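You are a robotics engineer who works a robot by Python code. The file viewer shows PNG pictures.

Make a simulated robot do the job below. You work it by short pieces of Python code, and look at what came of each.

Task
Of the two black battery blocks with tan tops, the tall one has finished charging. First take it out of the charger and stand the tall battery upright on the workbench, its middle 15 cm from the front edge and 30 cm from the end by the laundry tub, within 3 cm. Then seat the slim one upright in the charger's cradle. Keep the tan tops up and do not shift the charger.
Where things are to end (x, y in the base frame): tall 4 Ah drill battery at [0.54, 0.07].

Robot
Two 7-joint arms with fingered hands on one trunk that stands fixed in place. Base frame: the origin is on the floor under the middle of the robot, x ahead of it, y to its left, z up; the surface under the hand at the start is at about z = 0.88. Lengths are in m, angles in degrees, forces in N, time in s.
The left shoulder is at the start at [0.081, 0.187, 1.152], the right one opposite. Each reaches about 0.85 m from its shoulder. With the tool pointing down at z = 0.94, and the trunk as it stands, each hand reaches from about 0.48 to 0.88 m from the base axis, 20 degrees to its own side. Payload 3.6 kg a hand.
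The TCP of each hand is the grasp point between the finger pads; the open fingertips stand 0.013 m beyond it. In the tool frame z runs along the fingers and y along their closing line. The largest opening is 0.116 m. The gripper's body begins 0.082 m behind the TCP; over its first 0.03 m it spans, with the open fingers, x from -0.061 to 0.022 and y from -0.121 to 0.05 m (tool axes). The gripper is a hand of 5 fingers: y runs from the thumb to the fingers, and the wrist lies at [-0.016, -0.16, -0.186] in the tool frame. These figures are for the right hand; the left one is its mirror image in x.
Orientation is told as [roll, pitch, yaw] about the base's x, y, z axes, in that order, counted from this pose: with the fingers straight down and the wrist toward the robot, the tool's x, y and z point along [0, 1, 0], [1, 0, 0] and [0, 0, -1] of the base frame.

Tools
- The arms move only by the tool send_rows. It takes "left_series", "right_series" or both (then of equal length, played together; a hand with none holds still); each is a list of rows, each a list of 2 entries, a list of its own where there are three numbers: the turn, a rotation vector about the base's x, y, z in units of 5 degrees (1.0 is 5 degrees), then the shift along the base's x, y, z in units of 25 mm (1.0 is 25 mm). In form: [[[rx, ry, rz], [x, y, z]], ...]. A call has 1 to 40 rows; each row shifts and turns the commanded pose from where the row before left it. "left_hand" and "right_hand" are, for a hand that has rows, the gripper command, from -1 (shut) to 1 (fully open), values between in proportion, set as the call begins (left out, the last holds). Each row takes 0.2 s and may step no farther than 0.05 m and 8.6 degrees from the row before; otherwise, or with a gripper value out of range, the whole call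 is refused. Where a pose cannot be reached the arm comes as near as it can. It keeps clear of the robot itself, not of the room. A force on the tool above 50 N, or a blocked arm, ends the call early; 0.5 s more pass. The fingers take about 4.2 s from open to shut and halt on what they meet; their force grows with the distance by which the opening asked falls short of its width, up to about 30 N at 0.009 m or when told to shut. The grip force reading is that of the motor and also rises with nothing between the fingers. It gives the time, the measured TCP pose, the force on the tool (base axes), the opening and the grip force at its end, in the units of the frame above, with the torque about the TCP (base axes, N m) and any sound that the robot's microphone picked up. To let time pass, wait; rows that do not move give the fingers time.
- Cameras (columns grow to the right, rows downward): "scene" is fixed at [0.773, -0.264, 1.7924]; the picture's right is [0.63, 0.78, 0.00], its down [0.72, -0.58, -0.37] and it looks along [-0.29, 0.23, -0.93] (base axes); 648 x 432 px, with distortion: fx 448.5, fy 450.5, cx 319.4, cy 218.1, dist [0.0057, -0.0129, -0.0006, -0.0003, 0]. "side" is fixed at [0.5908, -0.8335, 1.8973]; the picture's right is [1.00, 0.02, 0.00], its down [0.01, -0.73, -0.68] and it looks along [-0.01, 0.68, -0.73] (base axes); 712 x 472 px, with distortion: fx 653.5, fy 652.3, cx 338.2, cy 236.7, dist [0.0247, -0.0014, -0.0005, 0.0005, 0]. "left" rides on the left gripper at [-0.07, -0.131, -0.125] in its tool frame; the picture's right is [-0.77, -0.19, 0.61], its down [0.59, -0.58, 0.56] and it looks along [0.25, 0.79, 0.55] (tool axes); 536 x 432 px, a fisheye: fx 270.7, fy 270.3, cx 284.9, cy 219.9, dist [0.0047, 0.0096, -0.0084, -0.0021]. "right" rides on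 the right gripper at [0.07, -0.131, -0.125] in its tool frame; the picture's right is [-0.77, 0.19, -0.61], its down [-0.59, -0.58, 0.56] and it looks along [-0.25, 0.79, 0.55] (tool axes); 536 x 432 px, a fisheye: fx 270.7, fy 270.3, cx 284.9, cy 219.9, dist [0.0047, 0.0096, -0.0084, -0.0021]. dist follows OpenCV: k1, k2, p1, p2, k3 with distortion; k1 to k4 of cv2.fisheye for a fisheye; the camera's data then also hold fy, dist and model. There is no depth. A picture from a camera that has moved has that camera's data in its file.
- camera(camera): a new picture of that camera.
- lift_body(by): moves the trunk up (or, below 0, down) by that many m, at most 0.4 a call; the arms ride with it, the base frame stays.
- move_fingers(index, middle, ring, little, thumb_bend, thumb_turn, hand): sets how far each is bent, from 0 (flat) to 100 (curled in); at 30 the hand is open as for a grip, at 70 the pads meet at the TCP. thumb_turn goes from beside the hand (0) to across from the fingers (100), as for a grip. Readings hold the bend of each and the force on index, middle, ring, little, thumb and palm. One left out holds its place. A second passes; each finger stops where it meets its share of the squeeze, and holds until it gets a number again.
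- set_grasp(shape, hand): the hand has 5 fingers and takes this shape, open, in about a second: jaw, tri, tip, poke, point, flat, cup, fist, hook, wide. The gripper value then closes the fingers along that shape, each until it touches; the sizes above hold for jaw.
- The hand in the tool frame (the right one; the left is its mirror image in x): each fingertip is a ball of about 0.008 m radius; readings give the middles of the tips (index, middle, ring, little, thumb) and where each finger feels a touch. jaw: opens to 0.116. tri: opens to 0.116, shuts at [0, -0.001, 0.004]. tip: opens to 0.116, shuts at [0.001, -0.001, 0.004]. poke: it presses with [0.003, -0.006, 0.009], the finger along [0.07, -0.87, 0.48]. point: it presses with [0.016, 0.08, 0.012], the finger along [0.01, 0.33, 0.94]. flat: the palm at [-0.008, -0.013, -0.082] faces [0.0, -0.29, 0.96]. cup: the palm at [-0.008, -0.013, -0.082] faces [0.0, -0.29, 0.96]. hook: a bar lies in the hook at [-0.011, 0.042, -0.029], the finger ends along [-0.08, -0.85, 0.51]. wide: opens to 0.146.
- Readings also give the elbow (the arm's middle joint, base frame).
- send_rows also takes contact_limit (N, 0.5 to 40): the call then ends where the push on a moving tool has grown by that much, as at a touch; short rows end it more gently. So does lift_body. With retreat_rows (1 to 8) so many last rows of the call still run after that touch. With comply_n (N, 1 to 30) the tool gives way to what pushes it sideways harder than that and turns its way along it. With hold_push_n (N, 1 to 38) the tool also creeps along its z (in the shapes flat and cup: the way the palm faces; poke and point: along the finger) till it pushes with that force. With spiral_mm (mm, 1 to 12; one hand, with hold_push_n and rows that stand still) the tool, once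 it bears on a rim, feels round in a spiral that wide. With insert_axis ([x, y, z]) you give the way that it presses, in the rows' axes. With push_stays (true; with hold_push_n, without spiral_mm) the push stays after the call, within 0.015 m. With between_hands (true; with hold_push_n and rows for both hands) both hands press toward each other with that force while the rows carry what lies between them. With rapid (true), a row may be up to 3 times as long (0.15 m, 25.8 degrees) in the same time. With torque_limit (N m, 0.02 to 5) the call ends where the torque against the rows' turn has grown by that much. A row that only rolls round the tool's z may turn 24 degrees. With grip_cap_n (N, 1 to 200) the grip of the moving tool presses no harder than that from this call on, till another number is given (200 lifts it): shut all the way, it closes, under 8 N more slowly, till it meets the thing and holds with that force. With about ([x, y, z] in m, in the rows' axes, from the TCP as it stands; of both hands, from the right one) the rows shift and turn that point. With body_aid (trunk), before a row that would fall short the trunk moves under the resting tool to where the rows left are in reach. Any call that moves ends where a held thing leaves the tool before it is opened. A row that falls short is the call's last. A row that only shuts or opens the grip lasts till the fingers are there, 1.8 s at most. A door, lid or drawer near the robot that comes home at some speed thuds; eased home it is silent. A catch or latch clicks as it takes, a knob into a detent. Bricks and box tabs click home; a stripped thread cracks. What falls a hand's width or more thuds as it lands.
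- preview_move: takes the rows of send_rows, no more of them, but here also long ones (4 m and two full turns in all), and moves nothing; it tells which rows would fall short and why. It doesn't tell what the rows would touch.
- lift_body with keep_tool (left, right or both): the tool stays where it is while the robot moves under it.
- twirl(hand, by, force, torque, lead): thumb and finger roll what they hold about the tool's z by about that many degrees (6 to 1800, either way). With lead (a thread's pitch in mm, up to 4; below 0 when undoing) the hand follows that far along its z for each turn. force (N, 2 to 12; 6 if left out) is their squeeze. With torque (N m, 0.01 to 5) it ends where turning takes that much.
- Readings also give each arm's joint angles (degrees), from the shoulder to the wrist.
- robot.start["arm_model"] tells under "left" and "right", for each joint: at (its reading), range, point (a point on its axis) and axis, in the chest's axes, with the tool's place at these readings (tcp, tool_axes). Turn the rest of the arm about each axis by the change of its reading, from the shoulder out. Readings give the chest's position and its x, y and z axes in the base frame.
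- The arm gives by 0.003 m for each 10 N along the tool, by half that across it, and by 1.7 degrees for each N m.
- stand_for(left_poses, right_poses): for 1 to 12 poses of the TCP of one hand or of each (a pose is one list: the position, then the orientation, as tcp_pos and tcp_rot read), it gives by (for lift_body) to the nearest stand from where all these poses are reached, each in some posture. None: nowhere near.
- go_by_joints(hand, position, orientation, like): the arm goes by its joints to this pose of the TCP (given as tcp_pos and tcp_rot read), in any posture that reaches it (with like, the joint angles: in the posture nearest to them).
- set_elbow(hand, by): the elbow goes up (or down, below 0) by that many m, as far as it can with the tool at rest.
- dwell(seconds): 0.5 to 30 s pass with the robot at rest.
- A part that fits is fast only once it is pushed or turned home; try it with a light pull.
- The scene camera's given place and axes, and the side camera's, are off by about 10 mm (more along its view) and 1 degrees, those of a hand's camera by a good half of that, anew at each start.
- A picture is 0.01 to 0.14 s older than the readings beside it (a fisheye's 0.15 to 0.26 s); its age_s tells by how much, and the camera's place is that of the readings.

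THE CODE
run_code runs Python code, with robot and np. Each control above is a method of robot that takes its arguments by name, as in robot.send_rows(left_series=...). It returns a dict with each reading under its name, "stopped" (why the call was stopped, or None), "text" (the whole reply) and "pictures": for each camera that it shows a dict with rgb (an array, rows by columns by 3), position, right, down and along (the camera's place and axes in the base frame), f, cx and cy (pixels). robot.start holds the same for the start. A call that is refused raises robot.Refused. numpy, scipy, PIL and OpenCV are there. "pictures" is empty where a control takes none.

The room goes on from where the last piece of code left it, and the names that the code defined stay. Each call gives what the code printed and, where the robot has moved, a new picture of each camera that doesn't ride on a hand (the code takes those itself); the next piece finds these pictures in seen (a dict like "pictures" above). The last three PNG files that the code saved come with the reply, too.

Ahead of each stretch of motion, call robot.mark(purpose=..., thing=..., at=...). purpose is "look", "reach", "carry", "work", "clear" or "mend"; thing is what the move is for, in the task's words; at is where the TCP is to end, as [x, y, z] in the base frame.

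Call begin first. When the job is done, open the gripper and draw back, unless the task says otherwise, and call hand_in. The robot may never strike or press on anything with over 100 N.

Request:
begin()

```text
The code runs in /workdir/runs/start0.
time_s: 0.0
left_tcp_pos: [0.5932, 0.1345, 1.2042]
left_tcp_rot: [0.1, 0.0, 0.1]
left_wrist_force: [0.4, -0.1, -0.1]
left_moment: [0.03, -0.01, -0.02]
left_grip_width: 0.116
left_grasp_force: 0.0
left_shape: jaw
left_bend: [30.0, 30.0, 30.0, 30.0, 30.0, 98.0]
left_finger forces: [0.0, 0.0, 0.0, 0.1, 0.0, 0.0]
left_fingertips: [[-0.0092, 0.0662, 0.0049], [0.01, 0.0666, 0.0051], [0.0277, 0.066, 0.0003], [0.044, 0.0657, -0.0199], [0.0002, -0.067, 0.0036]]
left_joint angles: [86.0, 44.6, -17.2, 101.0, 47.0, -115.2, 42.2]
left_elbow: [0.3644, 0.315, 1.1606]
right_tcp_pos: [0.5084, -0.2786, 1.1291]
right_tcp_rot: [0.0, 0.1, 0.1]
right_wrist_force: [0.0, -0.5, -0.2]
right_moment: [0.0, -0.03, -0.03]
right_grip_width: 0.116
right_grasp_force: 0.1
right_shape: jaw
right_bend: [30.0, 30.0, 30.0, 30.0, 30.0, 98.0]
right_finger forces: [0.0, 0.0, 0.0, 0.0, 0.0, 0.1]
right_fingertips: [[0.0086, 0.0663, 0.0045], [-0.0098, 0.0661, 0.0054], [-0.0286, 0.0664, -0.001], [-0.044, 0.0657, -0.0201], [-0.0001, -0.0678, 0.0035]]
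right_joint angles: [50.8, 82.5, -2.0, 122.4, 73.3, -91.4, 44.9]
right_elbow: [0.1976, -0.4781, 1.1511]
trunk travel left (down, up): [-0.332, 0.431]
chest position: [0.0401, -0.0006, 1.1389]
chest axes: [[0.9914, 0.0004, -0.1312], [-0.0004, 1.0, 0.0001], [0.1312, -0.0001, 0.9914]]
at 0 s; pictures: scene, side
```

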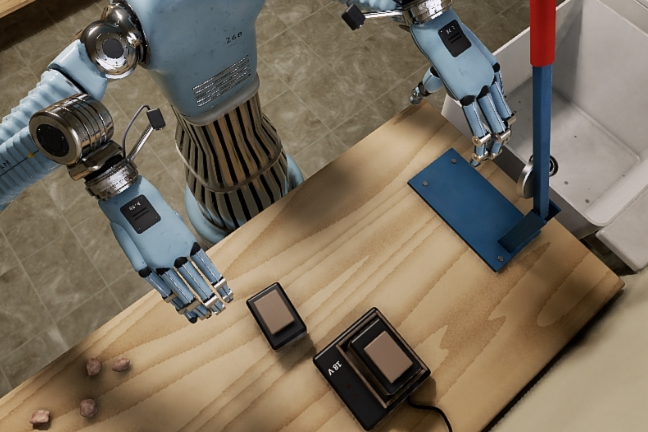

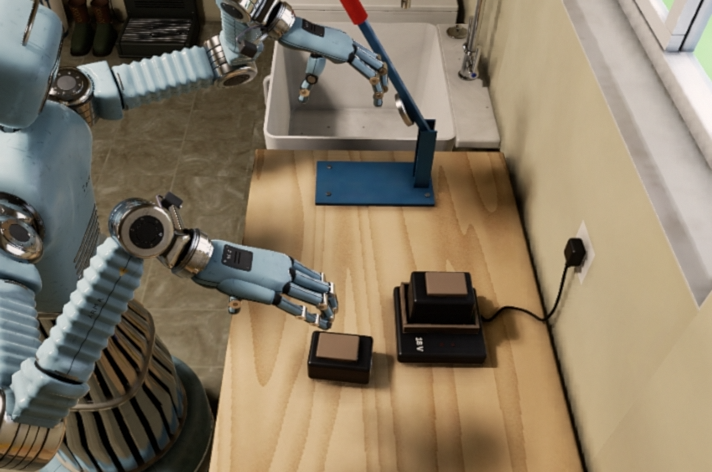

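```python
import cv2
from PIL import Image
S=robot.start
print(S.keys())
for k,v in S['pictures'].items():
    print(k,{a:(b if a!='rgb' else b.shape) for a,b in v.items()})
print(S['arm_model'])
P={c:robot.camera(camera=c) for c in ['scene','side','left','right']}
print(P['right'].keys(), P['right']['text'])
def crop(img,x0,y0,x1,y1,s,name):
    im=Image.fromarray(img[y0:y1,x0:x1]).resize(((x1-x0)*s,(y1-y0)*s),Image.BICUBIC); im.save(name)
crop(S['pictures']['scene']['rgb'],230,260,460,432,5,'a.png')
crop(S['pictures']['side']['rgb'],290,250,510,400,5,'b.png')
Image.fromarray(np.hstack([P['left']['pictures']['left']['rgb'],P['right']['pictures']['right']['rgb']])).save('c.png')
```

```text
dict_keys(['stopped', 'text', 'time_s', 'left_tcp_pos', 'left_tcp_rot', 'left_wrist_force', 'left_moment', 'left_grip_width', 'left_grasp_force', 'left_shape', 'left_bend', 'left_finger forces', 'left_fingertips', 'left_joint angles', 'left_elbow', 'right_tcp_pos', 'right_tcp_rot', 'right_wrist_force', 'right_moment', 'right_grip_width', 'right_grasp_force', 'right_shape', 'right_bend', 'right_finger forces', 'right_fingertips', 'right_joint angles', 'right_elbow', 'trunk travel left (down, up)', 'chest position', 'chest axes', 'pictures', 'arm_model'])
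scene {'position': array([ 0.773 , -0.264 ,  1.7924]), 'right': array([0.6277, 0.7785, 0.    ]), 'down': array([ 0.7219, -0.5821, -0.3741]), 'along': array([-0.2912,  0.2348, -0.9274]), 'f': 448.5, 'cx': 319.4, 'cy': 218.1, 'fy': 450.5, 'dist': array([ 0.0057, -0.0129, -0.0006, -0.0003,  0.    ]), 'model': 'radial', 'age_s': 0.118, 'rgb': (432, 648, 3)}
right {'position': array([ 0.3777, -0.2079,  1.2569]), 'right': array([ 0.1887, -0.7684,  0.6115]), 'down': array([-0.576 , -0.5909, -0.5649]), 'along': array([ 0.7954, -0.2456, -0.5541]), 'f': 270.7, 'cx': 284.9, 'cy': 219.9, 'fy': 270.3, 'dist': array([ 0.0047,  0.0096, -0.0084, -0.0021]), 'model': 'fisheye', 'age_s': 0.2, 'rgb': (432, 536, 3)}
left {'position': array([0.4619, 0.0635, 1.3319]), 'right': array([-0.1866, -0.7688, -0.6117]), 'down': array([-0.5791,  0.589 , -0.5636]), 'along': array([ 0.7936,  0.2491, -0.5552]), 'f': 270.7, 'cx': 284.9, 'cy': 219.9, 'fy': 270.3, 'dist': array([ 0.0047,  0.0096, -0.0084, -0.0021]), 'model': 'fisheye', 'age_s': 0.225, 'rgb': (432, 536, 3)}
side {'position': array([ 0.5908, -0.8335,  1.8973]), 'right': array([0.9998, 0.0204, 0.    ]), 'down': array([ 0.0149, -0.7313, -0.6819]), 'along': array([-0.0139,  0.6818, -0.7314]), 'f': 653.5, 'cx': 338.2, 'cy': 236.7, 'fy': 652.3, 'dist': array([ 0.0247, -0.0014, -0.0005,  0.0005,  0.    ]), 'model': 'radial', 'age_s': 0.093, 'rgb': (472, 712, 3)}
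{'left': {'at': [85.98, 44.58, -17.22, 100.98, 47.0, -115.17, 42.16], 'range': [[-66.0, 170.0], [-23.0, 147.0], [-147.0, 147.0], [2.0, 144.0], [-164.0, 164.0], [-115.0, 115.0], [-172.0, 172.0]], 'point': [[0.0196, 0.1247, 0.0001], [0.0396, 0.1873, 0.0179], [0.1225, 0.2301, 0.0251], [0.3219, 0.3147, 0.0659], [0.3511, 0.2689, 0.1458], [0.357, 0.15, 0.3013], [0.4023, 0.15, 0.2701]], 'axis': [[0.0001, -0.9554, -0.2954], [0.0698, -0.2947, 0.9531], [-0.8857, -0.4579, -0.0767], [0.4177, -0.714, -0.5619], [-0.0301, 0.6072, -0.794], [-0.3792, -0.7419, -0.553], [-0.8242, -0.0008, 0.5663]], 'slides': [False, False, False, False, False, False, False], 'tcp': [0.5401, 0.1339, 0.1375], 'tool_axes': [[-0.0012, 1.0, -0.0003], [0.9914, 0.0012, 0.1307], [0.1307, -0.0001, -0.9914]]}, 'right': {'at': [50.84, 82.54, -1.96, 122.37, 73.26, -91.38, 44.91], 'range': [[-66.0, 170.0], [-23.0, 147.0], [-147.0, 147.0], [2.0, 144.0], [-164.0, 164.0], [-115.0, 115.0], [-172.0, 172.0]], 'point': [[0.0196, -0.1244, 0.0001], [0.0351, -0.1903, 0.0072], [0.0654, -0.2788, 0.0088], [0.1551, -0.4785, 0.0335], [0.2083, -0.433, 0.1001], [0.2828, -0.2946, 0.217], [0.3281, -0.2946, 0.1859]], 'axis': [[-0.0001, -0.9553, 0.2957], [-0.6313, -0.2292, -0.7409], [0.3233, -0.9461, 0.0173], [-0.683, -0.2207, 0.6963], [0.3801, 0.7066, 0.5968], [0.4005, -0.7074, 0.5824], [0.8244, 0.0007, -0.5661]], 'slides': [False, False, False, False, False, False, False], 'tcp': [0.4659, -0.2783, 0.0532], 'tool_axes': [[-0.0012, 1.0, -0.0005], [0.9914, 0.0013, 0.1309], [0.1309, -0.0004, -0.9914]]}}
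dict_keys(['stopped', 'text', 'taken', 'pictures']) taken
at 0 s; pictures: a.png, b.png, c.png
```

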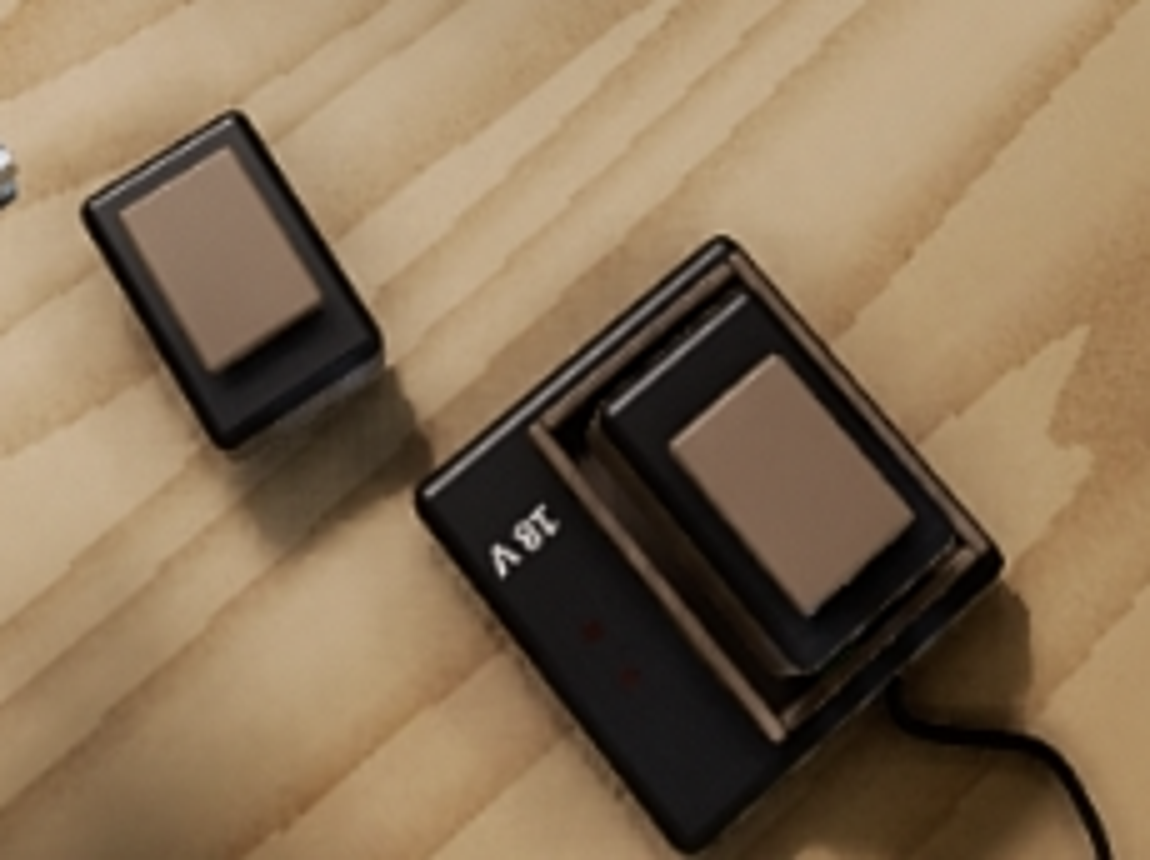

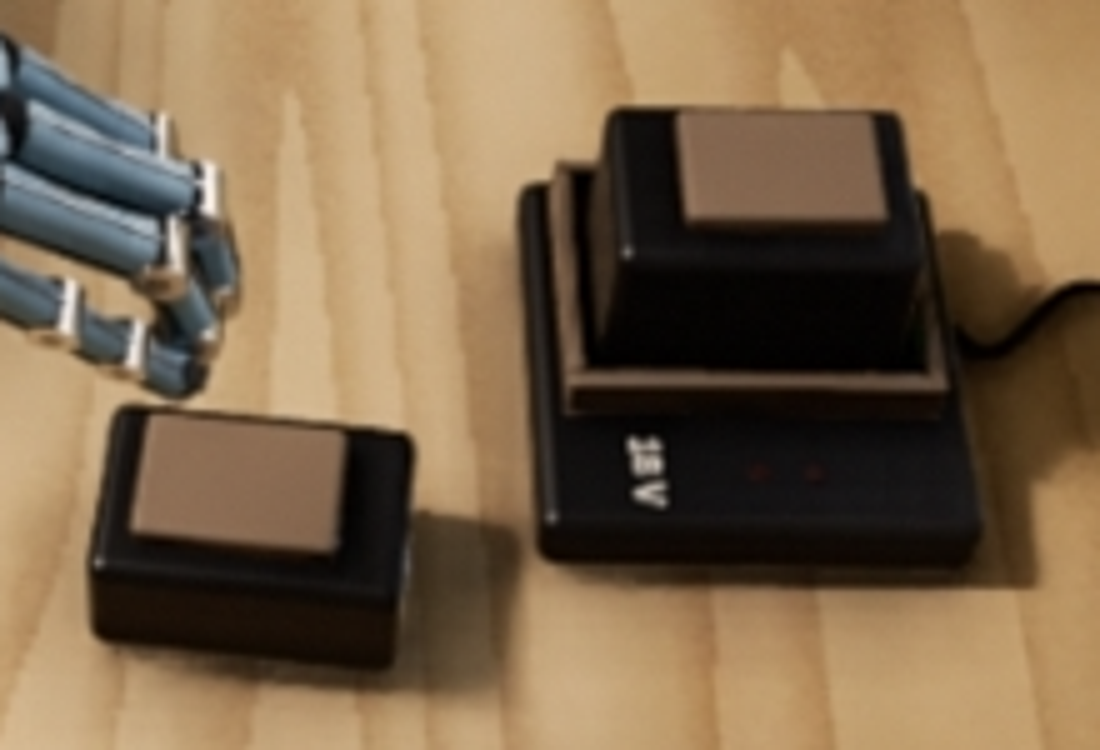

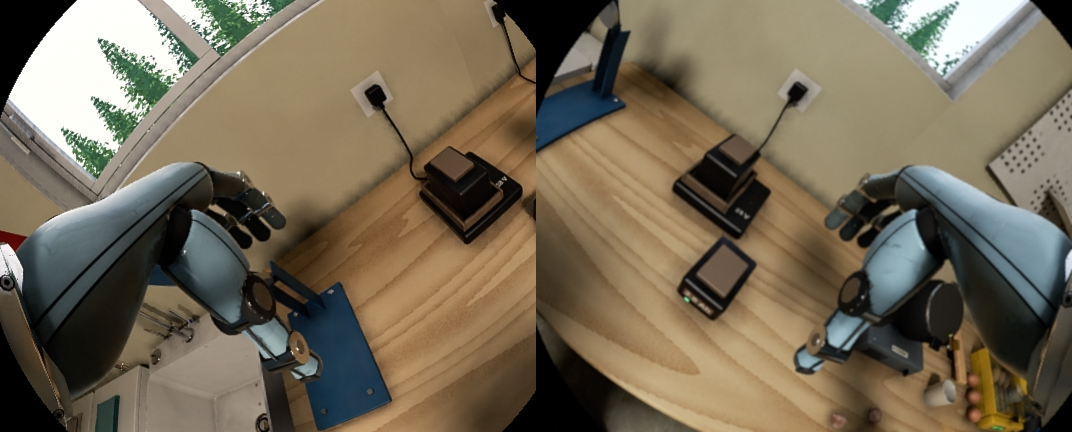

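```python
C0={c:P[c]['pictures'][c] for c in P}
def avg(c,n=6):
    ps=[robot.camera(camera=c)['pictures'][c] for _ in range(n)]
    d=dict(ps[-1]); d['rgb']=np.mean([p['rgb'].astype(float) for p in ps],0).round().astype(np.uint8); return d
C0={c:avg(c) for c in P}
def gam(img,g=0.6): return (255*(img/255.)**g).astype(np.uint8)
def crop(img,x0,y0,x1,y1,s,name,g=0.65):
    im=Image.fromarray(gam(img[y0:y1,x0:x1],g)).resize(((x1-x0)*s,(y1-y0)*s),Image.BICUBIC); im.save(name)
crop(C0['right']['rgb'],125,120,245,330,6,'a.png')
crop(C0['left']['rgb'],410,135,536,255,8,'b.png')
crop(C0['side']['rgb'],290,250,510,400,5,'c.png',0.5)
```

```text
at 0 s; pictures: a.png, b.png, c.png
```

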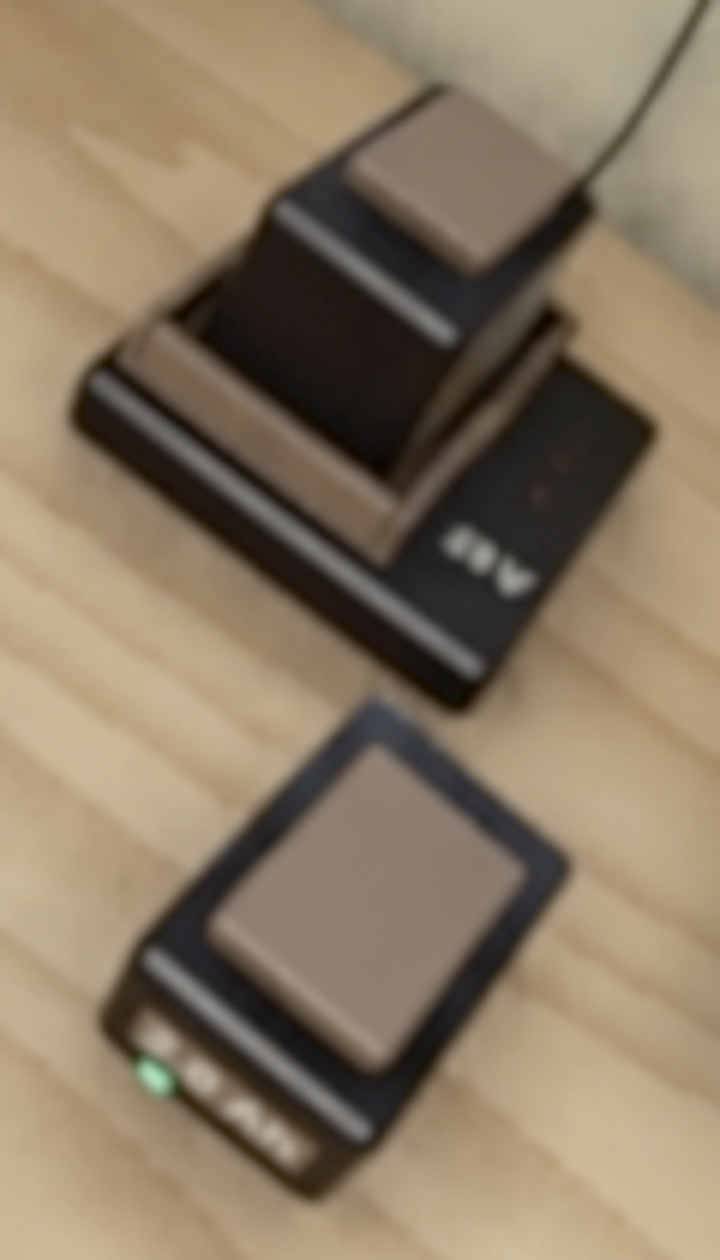

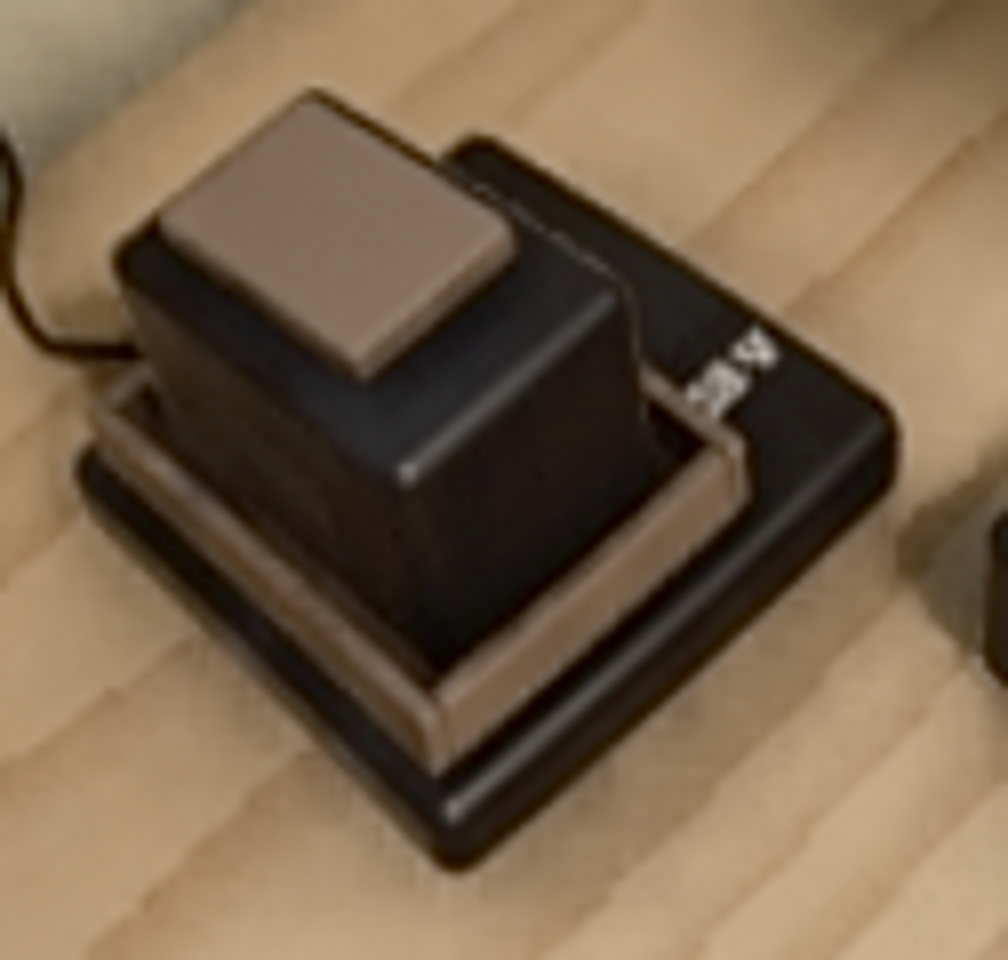

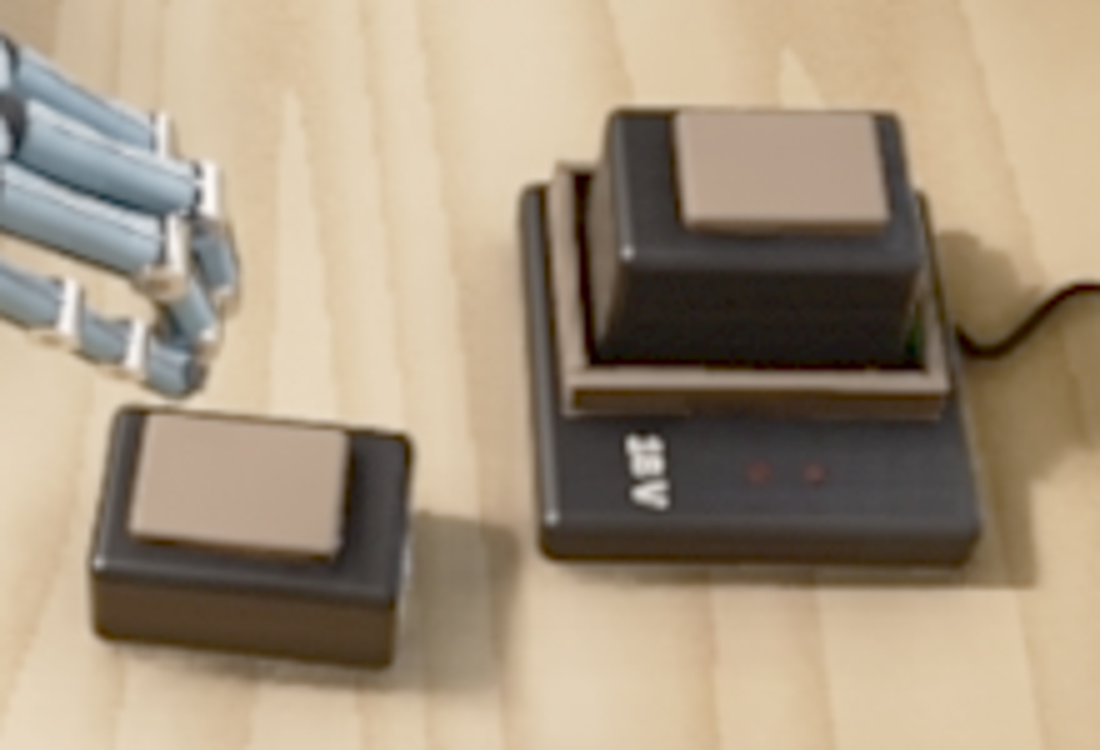

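```python
from scipy.spatial.transform import Rotation as Rot
from scipy.optimize import least_squares
def camR(c): return np.array([c['right'],c['down'],c['along']])
def proj(c,X,d=None):
    X=np.atleast_2d(X).astype(float); R=camR(c); p=np.array(c['position'])
    Y=(X-p)@R.T
    if d is not None: Y=Rot.from_rotvec(d[3:]).apply(Y-d[:3])
    k=c['dist']
    if c['model']=='fisheye':
        r=np.hypot(Y[:,0],Y[:,1]); t=np.arctan2(r,Y[:,2]); td=t*(1+k[0]*t**2+k[1]*t**4+k[2]*t**6+k[3]*t**8)
        x=Y[:,0]/r*td; y=Y[:,1]/r*td
    else:
        a=Y[:,0]/Y[:,2]; b=Y[:,1]/Y[:,2]; r2=a*a+b*b; s=1+k[0]*r2+k[1]*r2**2+k[4]*r2**3
        x=a*s+2*k[2]*a*b+k[3]*(r2+2*a*a); y=b*s+k[2]*(r2+2*b*b)+2*k[3]*a*b
    return np.c_[c['f']*x+c['cx'],c['fy']*y+c['cy']]
def un(o,pts): 
    return {k:np.array([o[0]+(u+.5)/o[2]-.5,o[1]+(v+.5)/o[2]-.5]) for k,(u,v) in pts.items()}
obs=[('scene',C0['scene'],un((230,260,5),dict(T1=(776,352),T2=(915,517),T3=(808,616),T4=(668,443),S1=(228,147),S2=(322,298),S3=(213,372),S4=(120,213),R1=(735,250),R2=(985,550),R3=(780,742),R4=(530,425),L1=(592,630),L2=(629,678)))),
('side',C0['side'],un((290,250,5),dict(T1=(677,111),T2=(872,114),T3=(888,221),T4=(685,219),S1=(148,412),S2=(345,430),S3=(335,552),S4=(131,532),R1=(555,162),R3=(948,388),R4=(567,388),L1=(759,470),L2=(814,472)))),
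('right',C0['right'],un((125,120,6),dict(T1=(350,160),T2=(452,88),T3=(580,180),T4=(478,258),S1=(212,918),S2=(378,742),S3=(527,872),S4=(378,1055),R1=(150,320),R3=(577,320),R4=(392,522),L1=(540,493),L2=(566,462)))),
('left',C0['left'],un((410,135,8),dict(T1=(360,358),T2=(160,220),T3=(308,94),T4=(513,230),R1=(437,712),R2=(92,410),R4=(742,440))))]
def BA(obs,known={},verbose=True):
    names=sorted({k for _,_,o in obs for k in o}); cams=['scene','side','right','left']
    def unpack(v): return {c:v[6*i:6*i+6] for i,c in enumerate(cams)},{n:v[24+3*i:27+3*i] for i,n in enumerate(names)}
    def res(v):
        D,X=unpack(v); r=[]
        for cn,c,o in obs:
            ks=list(o); r.append(((proj(c,np.array([X[k] for k in ks]),D[cn])-np.array([o[k] for k in ks]))/0.6).ravel())
        for cn in cams:
            f=1 if cn in('scene','side') else .55
            r.append(D[cn]/(f*np.array([.006,.006,.009,.01,.01,.01])))
        for k,(p,s) in known.items():
            if k in X: r.append((X[k]-p)/s)
        return np.concatenate(r)
    v0=np.r_[np.zeros(24),np.concatenate([known[n][0] if n in known else [.65,-.1,.92] for n in names])]
    s=least_squares(res,v0,x_scale=0.01,loss='soft_l1',f_scale=2); D,X=unpack(s.x)
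    if verbose:
        print('cost',s.cost)
        for c in D: print(c,(D[c][:3]*1000).round(1),np.degrees(D[c][3:]).round(2))
        for n in X: print(n,X[n].round(4),[ (cn,(proj(c,X[n],D[cn])[0]-o[n]).round(1).tolist()) for cn,c,o in obs if n in o])
    return D,X
D,X=BA(obs)
crop(C0['scene']['rgb'],390,70,640,300,4,'a.png',0.8)
crop(C0['side']['rgb'],240,40,520,220,4,'b.png',0.8)
crop(C0['left']['rgb'],250,250,410,432,6,'c.png',0.7)
```

```text
cost 23.287730431679698
scene [ 2.1 -0.8 16.7] [-0.26 -0.14 -0.04]
side [  2.4   2.2 -12.7] [ 0.83 -0.82 -0.24]
right [-1.9 -1.3 -6.5] [-0.48  0.36  0.16]
left [ 1.7 -2.   0.6] [-0.2  -0.19 -0.13]
L1 [ 0.7808 -0.1988  0.9098] [('scene', [-0.0, -0.1]), ('side', [0.0, 0.3]), ('right', [-0.0, -0.3])]
L2 [ 0.801  -0.1991  0.91  ] [('scene', [-0.3, -0.3]), ('side', [0.4, 0.2]), ('right', [-0.2, -0.2])]
R1 [ 0.713  -0.0728  0.9269] [('scene', [-0.5, 0.8]), ('side', [-0.3, 0.2]), ('right', [-1.6, -0.4]), ('left', [-0.3, -0.5])]
R2 [ 0.85   -0.0711  0.9218] [('scene', [0.2, -0.0]), ('left', [0.3, -0.0])]
R3 [ 0.8499 -0.172   0.9244] [('scene', [0.0, -0.3]), ('side', [0.2, 0.1]), ('right', [0.1, 0.1])]
R4 [ 0.7128 -0.1719  0.9246] [('scene', [0.1, 0.1]), ('side', [0.2, -0.9]), ('right', [0.9, 0.6]), ('left', [0.0, 0.7])]
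S1 [ 0.5627 -0.1964  0.939 ] [('scene', [0.3, -0.6]), ('side', [0.2, 0.2]), ('right', [0.2, 0.1])]
S2 [ 0.631  -0.2042  0.941 ] [('scene', [0.2, 0.1]), ('side', [-0.3, 0.1]), ('right', [0.1, -0.1])]
S3 [ 0.6268 -0.2524  0.9392] [('scene', [-0.3, 0.5]), ('side', [-0.5, 0.2]), ('right', [-0.3, -0.6])]
S4 [ 0.5581 -0.2439  0.9384] [('scene', [0.1, 0.1]), ('side', [0.1, -0.3]), ('right', [0.1, 0.3])]
T1 [ 0.7513 -0.0973  0.9892] [('scene', [-0.2, -0.0]), ('side', [-0.0, -0.1]), ('right', [0.0, 0.2]), ('left', [-0.4, -0.1])]
T2 [ 0.8216 -0.0962  0.9869] [('scene', [0.3, 0.0]), ('side', [-0.3, 0.1]), ('right', [0.4, -0.1]), ('left', [0.1, 0.2])]
T3 [ 0.8215 -0.1463  0.9888] [('scene', [-0.1, 0.1]), ('side', [0.1, 0.2]), ('right', [-0.4, -0.6]), ('left', [0.3, -0.0])]
T4 [ 0.7508 -0.1453  0.989 ] [('scene', [0.2, -0.2]), ('side', [0.3, -0.4]), ('right', [-0.1, 0.7]), ('left', [0.1, -0.3])]
at 0 s; pictures: a.png, b.png, c.png
```

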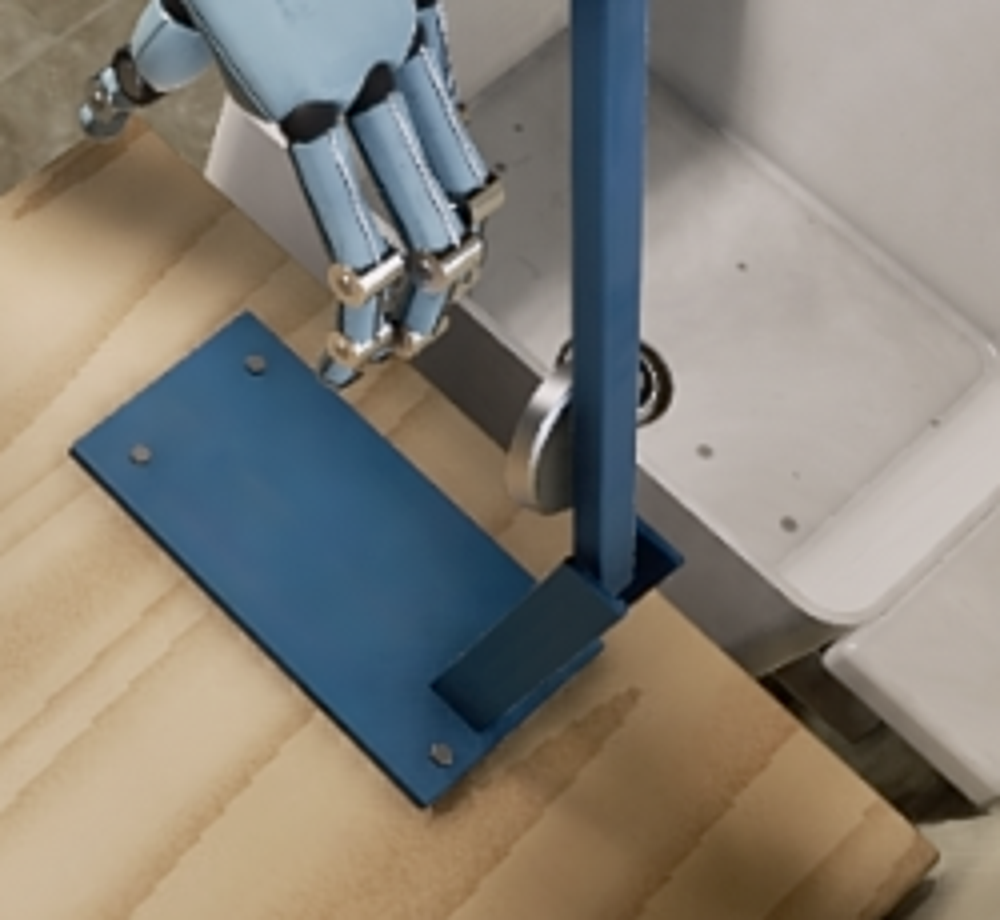

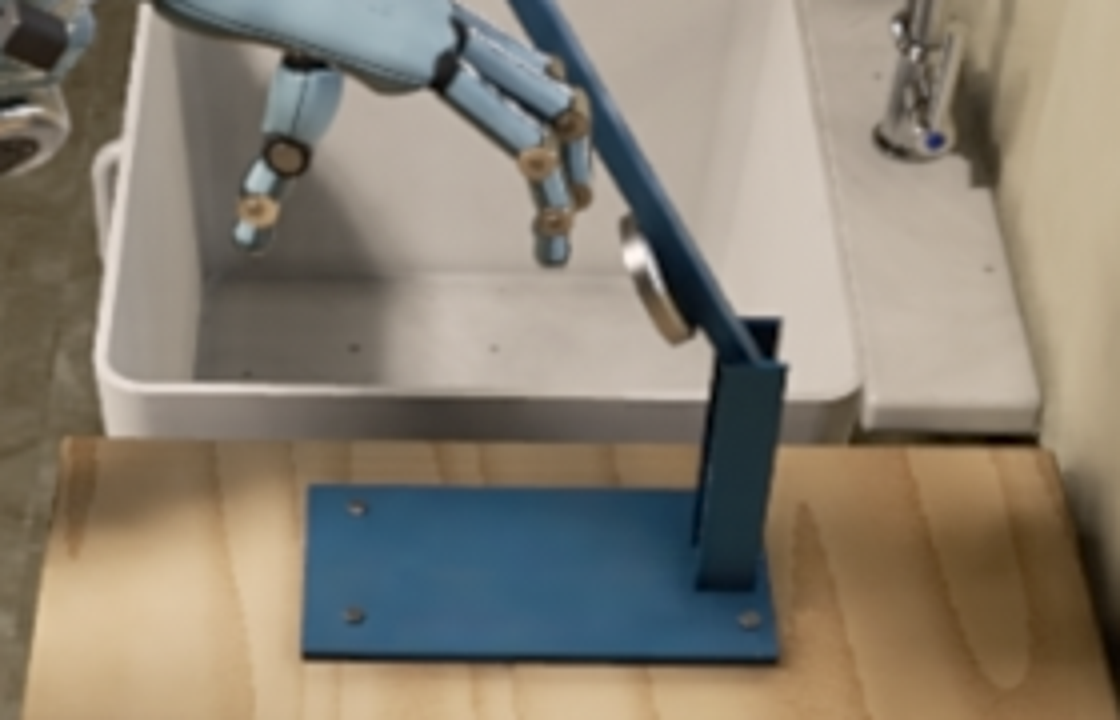

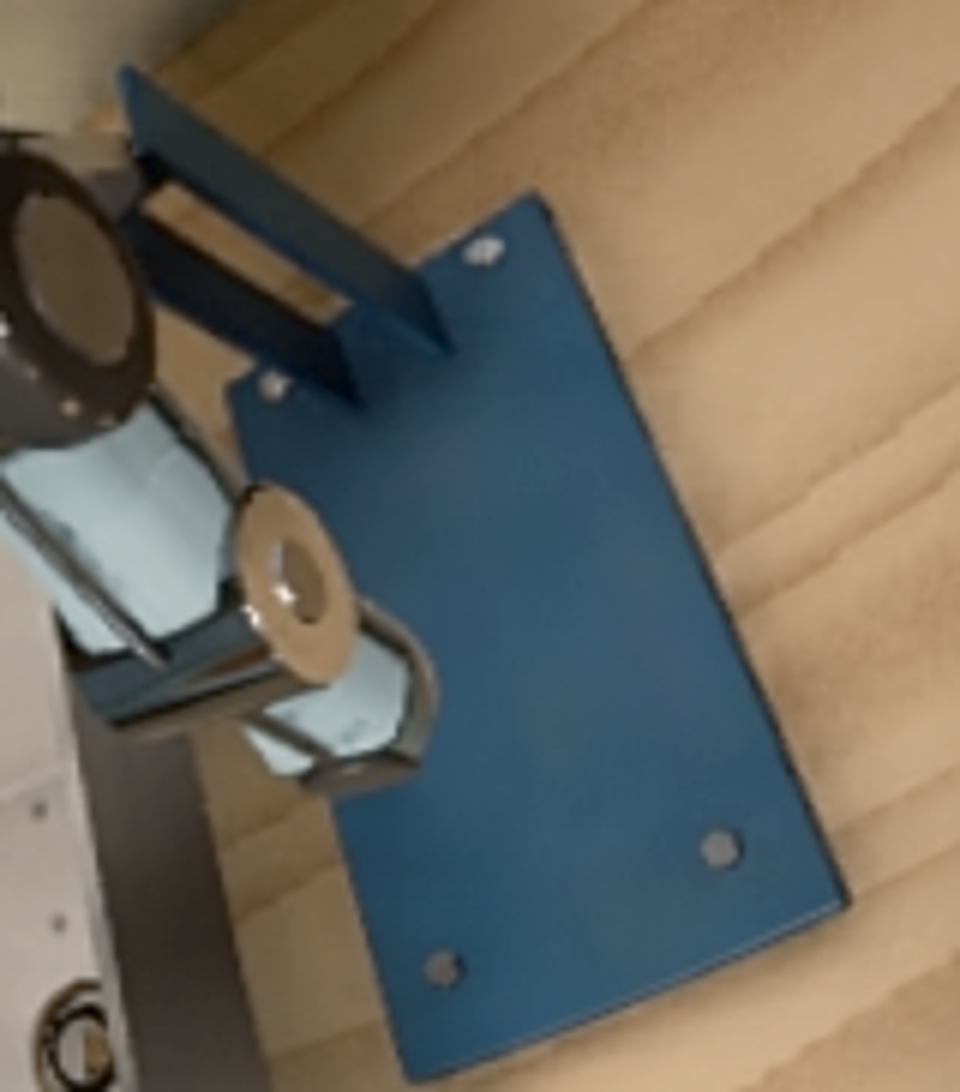

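```python
R0=np.array([[0,1,0],[1,0,0],[0,0,-1.]]).T
def toolR(rpy): return Rot.from_euler('xyz',rpy,degrees=True).as_matrix()@R0
def tips(r,h): return np.array(r[h+'_tcp_pos'])+np.array(r[h+'_fingertips'])@toolR(r[h+'_tcp_rot']).T
obs[0][2].update(un((390,70,4),dict(B1=(255,364),B4=(141,454),B3=(441,753),P4=(72,449),P1=(248,311),P3=(428,802),E2=(938,853),Lth=(103,118),Lin=(338,372))))
obs[1][2].update(un((240,40,4),dict(B1=(356,507),B4=(353,613),B3=(749,618),P4=(303,652),P1=(309,485),P3=(778,657),E2=(1052,448),Lth=(252,235),Lin=(552,250))))
obs[3][2].update(un((250,250,6),dict(B1=(442,968),B4=(720,848),B3=(483,248),P4=(843,900),P1=(410,1083),P3=(535,192))))
known={'Lth':(tips(S,'left')[4],.002),'Lin':(tips(S,'left')[0],.002)}
print(known)
D,X=BA(obs,known)
def ray_z(cn,c,uv,z):
    return least_squares(lambda p:proj(c,[p[0],p[1],z],D[cn])[0]-uv,[.6,-.1]).x
for uv in [(255.5,149),(210,465),(235,280)]: print(ray_z('side',C0['side'],np.array(uv),.88))
for h in ['left','right']:
    print(h,proj(C0[h],tips(S,h),D[h]).round(1),proj(C0[h],tips(S,h)).round(1))
crop(C0['right']['rgb'],240,160,400,390,5,'a.png',0.7)
crop(C0['right']['rgb'],0,0,300,170,4,'b.png',0.7)
crop(C0['left']['rgb'],190,160,350,390,5,'c.png',0.7)
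```

```text
{'Lth': (array([0.52619974, 0.13458935, 1.20060035]), 0.002), 'Lin': (array([0.65941594, 0.12542412, 1.19928395]), 0.002)}
cost 27.488877528414157
scene [ 3.4  1.6 15.8] [-0.57 -0.1  -0.01]
side [  2.4   0.7 -13.9] [ 0.79 -0.75 -0.1 ]
right [-2.3 -1.9 -8.5] [-0.56  0.38  0.07]
left [ 2.5 -1.6  3.8] [-0.29 -0.22 -0.09]
B1 [0.5683 0.2964 0.8932] [('scene', [0.3, -0.2]), ('side', [0.0, -0.1]), ('left', [0.3, 0.0])]
B3 [0.789  0.206  0.8951] [('scene', [-0.0, -0.2]), ('side', [0.2, -0.0]), ('left', [0.2, 0.1])]
B4 [0.5684 0.2062 0.8941] [('scene', [0.0, -0.2]), ('side', [0.1, 0.2]), ('left', [0.0, -0.1])]
E2 [0.9862 0.3728 0.8792] [('scene', [-0.0, -0.1]), ('side', [0.1, 0.0])]
L1 [ 0.7799 -0.1969  0.9115] [('scene', [-0.0, -0.1]), ('side', [-0.1, 0.3]), ('right', [-0.0, -0.3])]
L2 [ 0.8001 -0.1973  0.9118] [('scene', [-0.3, -0.1]), ('side', [0.3, 0.1]), ('right', [-0.2, -0.2])]
Lin [0.6601 0.1251 1.1998] [('scene', [0.1, -0.2]), ('side', [-0.1, 0.3])]
Lth [0.525  0.1346 1.2004] [('scene', [0.0, 0.4]), ('side', [-0.1, -0.4])]
P1 [0.5394 0.3213 0.8868] [('scene', [-0.1, -0.1]), ('side', [-0.2, 0.3]), ('left', [-0.3, -0.2])]
P3 [0.8033 0.1842 0.8871] [('scene', [-0.2, 0.4]), ('side', [-0.1, -0.3]), ('left', [-0.2, 0.1])]
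P4 [0.5408 0.1824 0.8868] [('scene', [0.2, -0.1]), ('side', [-0.2, 0.1]), ('left', [0.0, -0.1])]
R1 [ 0.7121 -0.0714  0.9294] [('scene', [-0.6, 0.9]), ('side', [-0.2, 0.1]), ('right', [-1.3, -0.5]), ('left', [-0.1, -0.3])]
R2 [ 0.8486 -0.0698  0.9243] [('scene', [0.1, -0.0]), ('left', [0.1, -0.0])]
R3 [ 0.8489 -0.1702  0.9265] [('scene', [0.1, -0.2]), ('side', [0.1, 0.1]), ('right', [0.2, 0.1])]
R4 [ 0.7121 -0.1701  0.9264] [('scene', [0.2, 0.1]), ('side', [0.3, -1.1]), ('right', [1.0, 0.5]), ('left', [0.3, 0.9])]
S1 [ 0.5619 -0.1947  0.9402] [('scene', [0.2, -0.5]), ('side', [0.2, 0.1]), ('right', [0.2, 0.2])]
S2 [ 0.6302 -0.2025  0.9423] [('scene', [0.2, 0.1]), ('side', [-0.3, 0.1]), ('right', [0.1, -0.1])]
S3 [ 0.626  -0.2507  0.9404] [('scene', [-0.3, 0.5]), ('side', [-0.5, 0.1]), ('right', [-0.3, -0.6])]
S4 [ 0.5573 -0.2422  0.9394] [('scene', [0.1, 0.2]), ('side', [0.1, -0.4]), ('right', [0.0, 0.4])]
T1 [ 0.7504 -0.0957  0.9911] [('scene', [-0.3, -0.1]), ('side', [0.1, -0.0]), ('right', [0.1, 0.2]), ('left', [-0.4, -0.1])]
T2 [ 0.8205 -0.0946  0.9888] [('scene', [0.3, -0.1]), ('side', [-0.3, 0.2]), ('right', [0.5, 0.0]), ('left', [-0.1, 0.1])]
T3 [ 0.8206 -0.1445  0.9904] [('scene', [-0.1, 0.0]), ('side', [0.1, 0.3]), ('right', [-0.5, -0.6]), ('left', [0.2, -0.2])]
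T4 [ 0.7501 -0.1436  0.9906] [('scene', [0.2, -0.3]), ('side', [0.4, -0.3]), ('right', [-0.1, 0.7]), ('left', [0.2, -0.3])]
[0.39039214 0.37015334]
[ 0.39200586 -0.41090636]
[ 0.38772722 -0.03268404]
left [[277.3 219.6]
 [261.4 231.8]
 [243.9 240.4]
 [216.  239. ]
 [304.  363.8]] [[281.2 216.4]
 [265.4 228.5]
 [248.1 237. ]
 [220.6 235.6]
 [308.7 356.8]]
right [[293.2 222.4]
 [307.2 234.4]
 [326.  241.8]
 [351.2 240.7]
 [267.1 358.3]] [[289.1 217.7]
 [303.7 230.1]
 [323.1 237.8]
 [349.2 236.6]
 [260.6 359.7]]
at 0 s; pictures: a.png, b.png, c.png
```

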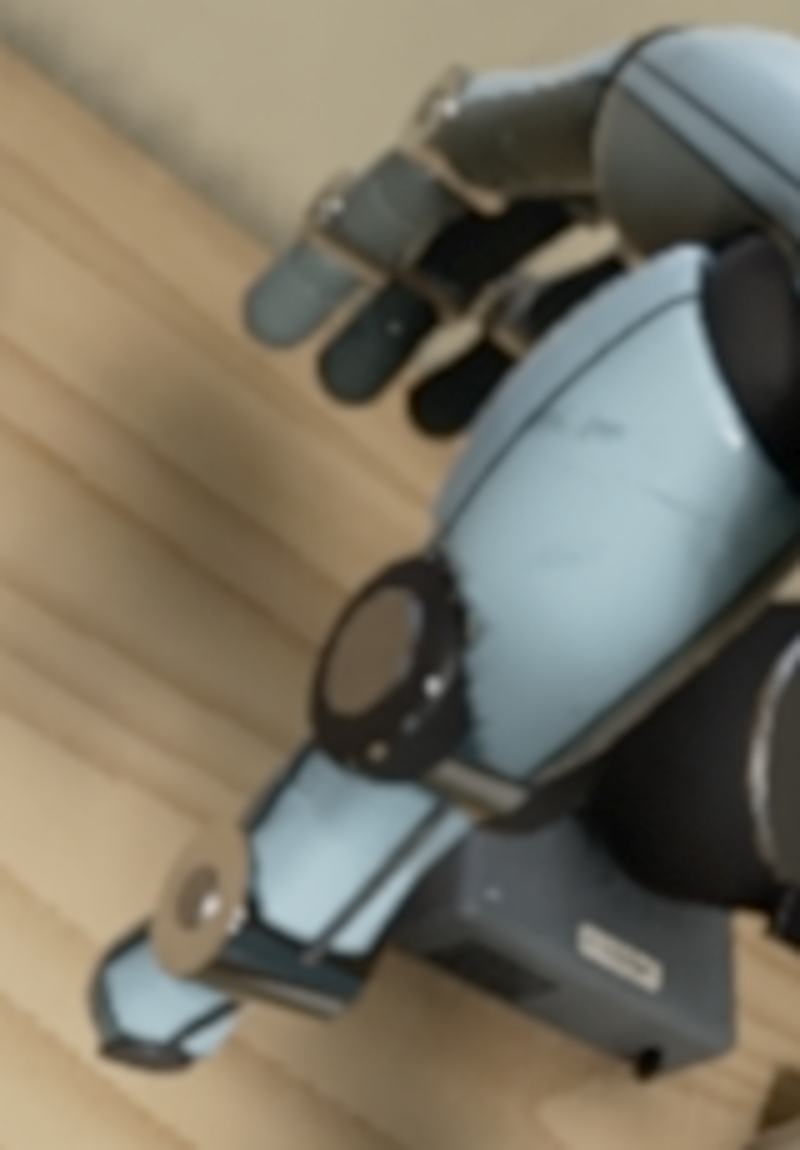

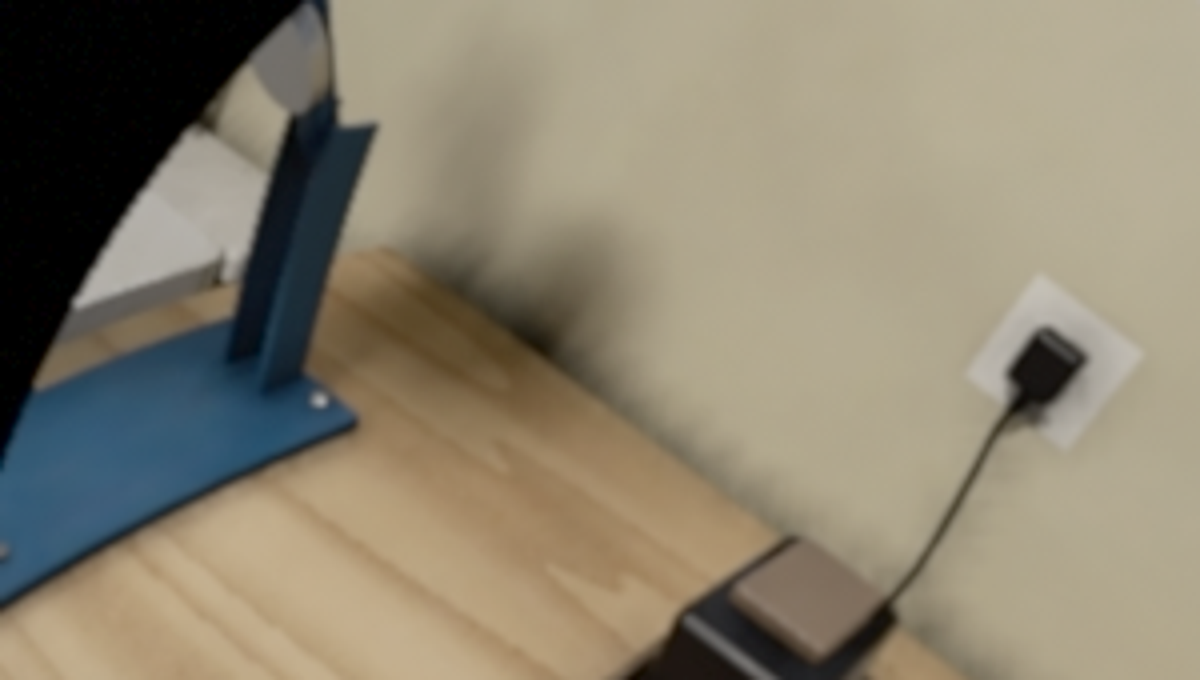

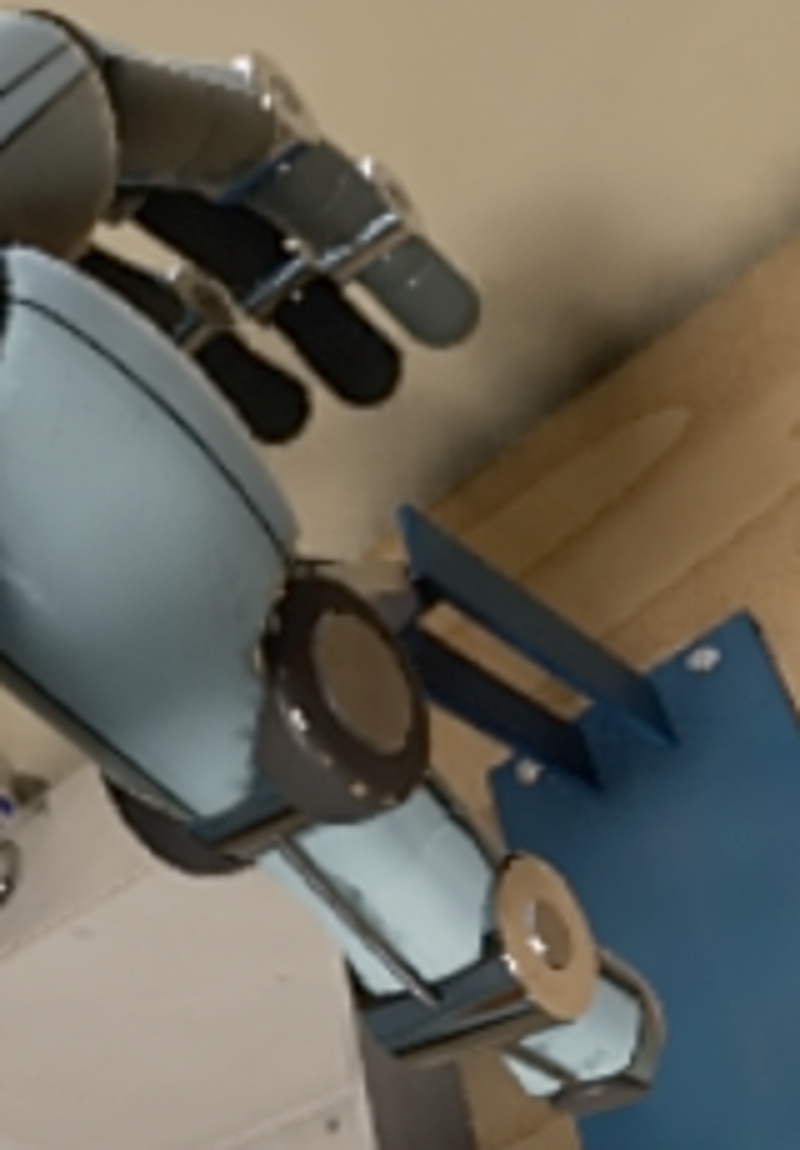

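```python
obs[2][2].update(un((240,160,5),dict(Rin=(278,313),Rmi=(353,370),Rri=(440,404))))
obs[2][2].update(un((0,0,4),dict(B3=(319,400),P3=(356,418))))
obs[3][2].update(un((190,160,5),dict(Lin=(443,311),Lmi=(364,370),Lri=(274,407))))
for h,p in (('left','L'),('right','R')):
    for i,n in enumerate(['in','mi','ri']): known[p+n]=(tips(S,h)[i],.0007)
D,X=BA(obs,known)
def box(cx,cy,yaw,L,W,z0,z1):
    c,s=np.cos(np.radians(yaw)),np.sin(np.radians(yaw))
    q=[(cx+c*a*L/2-s*b*W/2,cy+s*a*L/2+c*b*W/2) for a,b in [(-1,1),(1,1),(1,-1),(-1,-1)]]
    E=[]
    for i in range(4):
        a,b=q[i],q[(i+1)%4]
        E+=[((*a,z0),(*b,z0)),((*a,z1),(*b,z1)),((*a,z0),(*a,z1))]
    return E
def over(cn,c,boxes,x0,y0,x1,y1,s,name,g=0.55):
    im=np.array(Image.fromarray(gam(c['rgb'][y0:y1,x0:x1],g)).resize(((x1-x0)*s,(y1-y0)*s),Image.BICUBIC))
    cols=[(255,0,0),(0,255,0),(0,200,255),(255,255,0),(255,0,255),(255,255,255)]
    for i,E in enumerate(boxes):
        for a,b in E:
            uv=(proj(c,np.linspace(a,b,8),D[cn])-[x0,y0]+.5)*s-.5
            cv2.polylines(im,[uv.round().astype(np.int32)],False,cols[i%6],1,cv2.LINE_AA)
    Image.fromarray(im).save(name)
B=[box(.780,-.120,0.5,.110,.075,.91,.98),box(.599,-.223,-6.5,.110,.075,.88,.93),box(.780,-.120,.5,.137,.10,.91,.927)]
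over('scene',C0['scene'],B,230,260,460,432,5,'a.png')
over('side',C0['side'],B,290,250,510,400,5,'b.png')
over('right',C0['right'],B,125,120,245,330,6,'c.png')
```

```text
cost 32.49734611993958
scene [ 2.2  1.2 19.1] [-0.61 -0.24 -0.04]
side [ 0.6  0.2 -8.7] [ 0.76 -0.82 -0.1 ]
right [-4.  -0.5 -8.2] [-0.75  0.39 -0.28]
left [ 1.6 -3.6  3.9] [-0.1  -0.29 -0.25]
B1 [0.5682 0.2977 0.8932] [('scene', [0.4, -0.2]), ('side', [0.1, -0.1]), ('left', [0.4, 0.0])]
B3 [0.7884 0.2065 0.8951] [('scene', [-0.1, 0.0]), ('side', [0.3, 0.2]), ('right', [-0.1, -0.6]), ('left', [0.3, 0.3])]
B4 [0.5683 0.2071 0.8946] [('scene', [0.0, -0.2]), ('side', [0.1, 0.2]), ('left', [0.0, -0.1])]
E2 [0.9851 0.3731 0.8799] [('scene', [-0.1, -0.2]), ('side', [0.2, 0.0])]
L1 [ 0.7786 -0.1952  0.9125] [('scene', [0.0, -0.0]), ('side', [-0.1, 0.2]), ('right', [0.0, -0.2])]
L2 [ 0.7987 -0.1956  0.9129] [('scene', [-0.2, -0.1]), ('side', [0.2, 0.1]), ('right', [-0.2, -0.2])]
Lin [0.6592 0.1257 1.199 ] [('scene', [0.1, -0.3]), ('side', [-0.2, 0.5]), ('left', [-0.1, -0.4])]
Lmi [0.6596 0.1447 1.1989] [('left', [-0.1, -0.2])]
Lri [0.6594 0.1622 1.2043] [('left', [0.1, 0.3])]
Lth [0.5249 0.1347 1.2004] [('scene', [-0.0, 0.4]), ('side', [-0.1, -0.4])]
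P1 [0.5394 0.3229 0.8865] [('scene', [0.0, -0.1]), ('side', [-0.3, 0.2]), ('left', [-0.1, -0.2])]
P3 [0.8024 0.1843 0.8888] [('scene', [-0.2, 0.4]), ('side', [-0.1, -0.4]), ('right', [-0.1, 0.2]), ('left', [-0.2, 0.0])]
P4 [0.5407 0.1832 0.8873] [('scene', [0.1, -0.1]), ('side', [-0.2, 0.1]), ('left', [-0.0, -0.1])]
R1 [ 0.7112 -0.0705  0.9309] [('scene', [-0.7, 0.9]), ('side', [-0.2, -0.0]), ('right', [-1.1, -0.4]), ('left', [-0.2, -0.3])]
R2 [ 0.8471 -0.0688  0.9255] [('scene', [0.0, -0.0]), ('left', [0.0, -0.0])]
R3 [ 0.8473 -0.1688  0.9278] [('scene', [0.1, -0.2]), ('side', [0.1, 0.0]), ('right', [0.2, 0.2])]
R4 [ 0.7111 -0.1686  0.9277] [('scene', [0.1, 0.2]), ('side', [0.3, -1.1]), ('right', [1.2, 0.5]), ('left', [0.2, 1.0])]
Rin [ 0.5745 -0.2701  1.1244] [('right', [-0.0, -0.2])]
Rmi [ 0.5746 -0.2887  1.124 ] [('right', [-0.4, 0.1])]
Rri [ 0.5751 -0.3067  1.13  ] [('right', [0.2, 0.3])]
S1 [ 0.5614 -0.1927  0.9405] [('scene', [0.3, -0.6]), ('side', [0.2, 0.2]), ('right', [0.2, 0.1])]
S2 [ 0.6295 -0.2006  0.9428] [('scene', [0.2, 0.1]), ('side', [-0.3, 0.1]), ('right', [0.1, -0.1])]
S3 [ 0.6253 -0.2485  0.9406] [('scene', [-0.3, 0.5]), ('side', [-0.6, 0.2]), ('right', [-0.3, -0.6])]
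S4 [ 0.5568 -0.24    0.9395] [('scene', [0.1, 0.2]), ('side', [0.1, -0.3]), ('right', [0.1, 0.3])]
T1 [ 0.7492 -0.0948  0.9923] [('scene', [-0.3, -0.1]), ('side', [0.1, -0.1]), ('right', [0.1, 0.2]), ('left', [-0.4, 0.1])]
T2 [ 0.8191 -0.0937  0.9901] [('scene', [0.3, -0.1]), ('side', [-0.3, 0.2]), ('right', [0.5, 0.1]), ('left', [-0.1, 0.1])]
T3 [ 0.8191 -0.1434  0.9915] [('scene', [-0.1, 0.1]), ('side', [0.1, 0.3]), ('right', [-0.5, -0.6]), ('left', [0.2, -0.1])]
T4 [ 0.7489 -0.1424  0.9917] [('scene', [0.2, -0.3]), ('side', [0.4, -0.4]), ('right', [0.0, 0.6]), ('left', [0.2, -0.1])]
at 0 s; pictures: a.png, b.png, c.png
```

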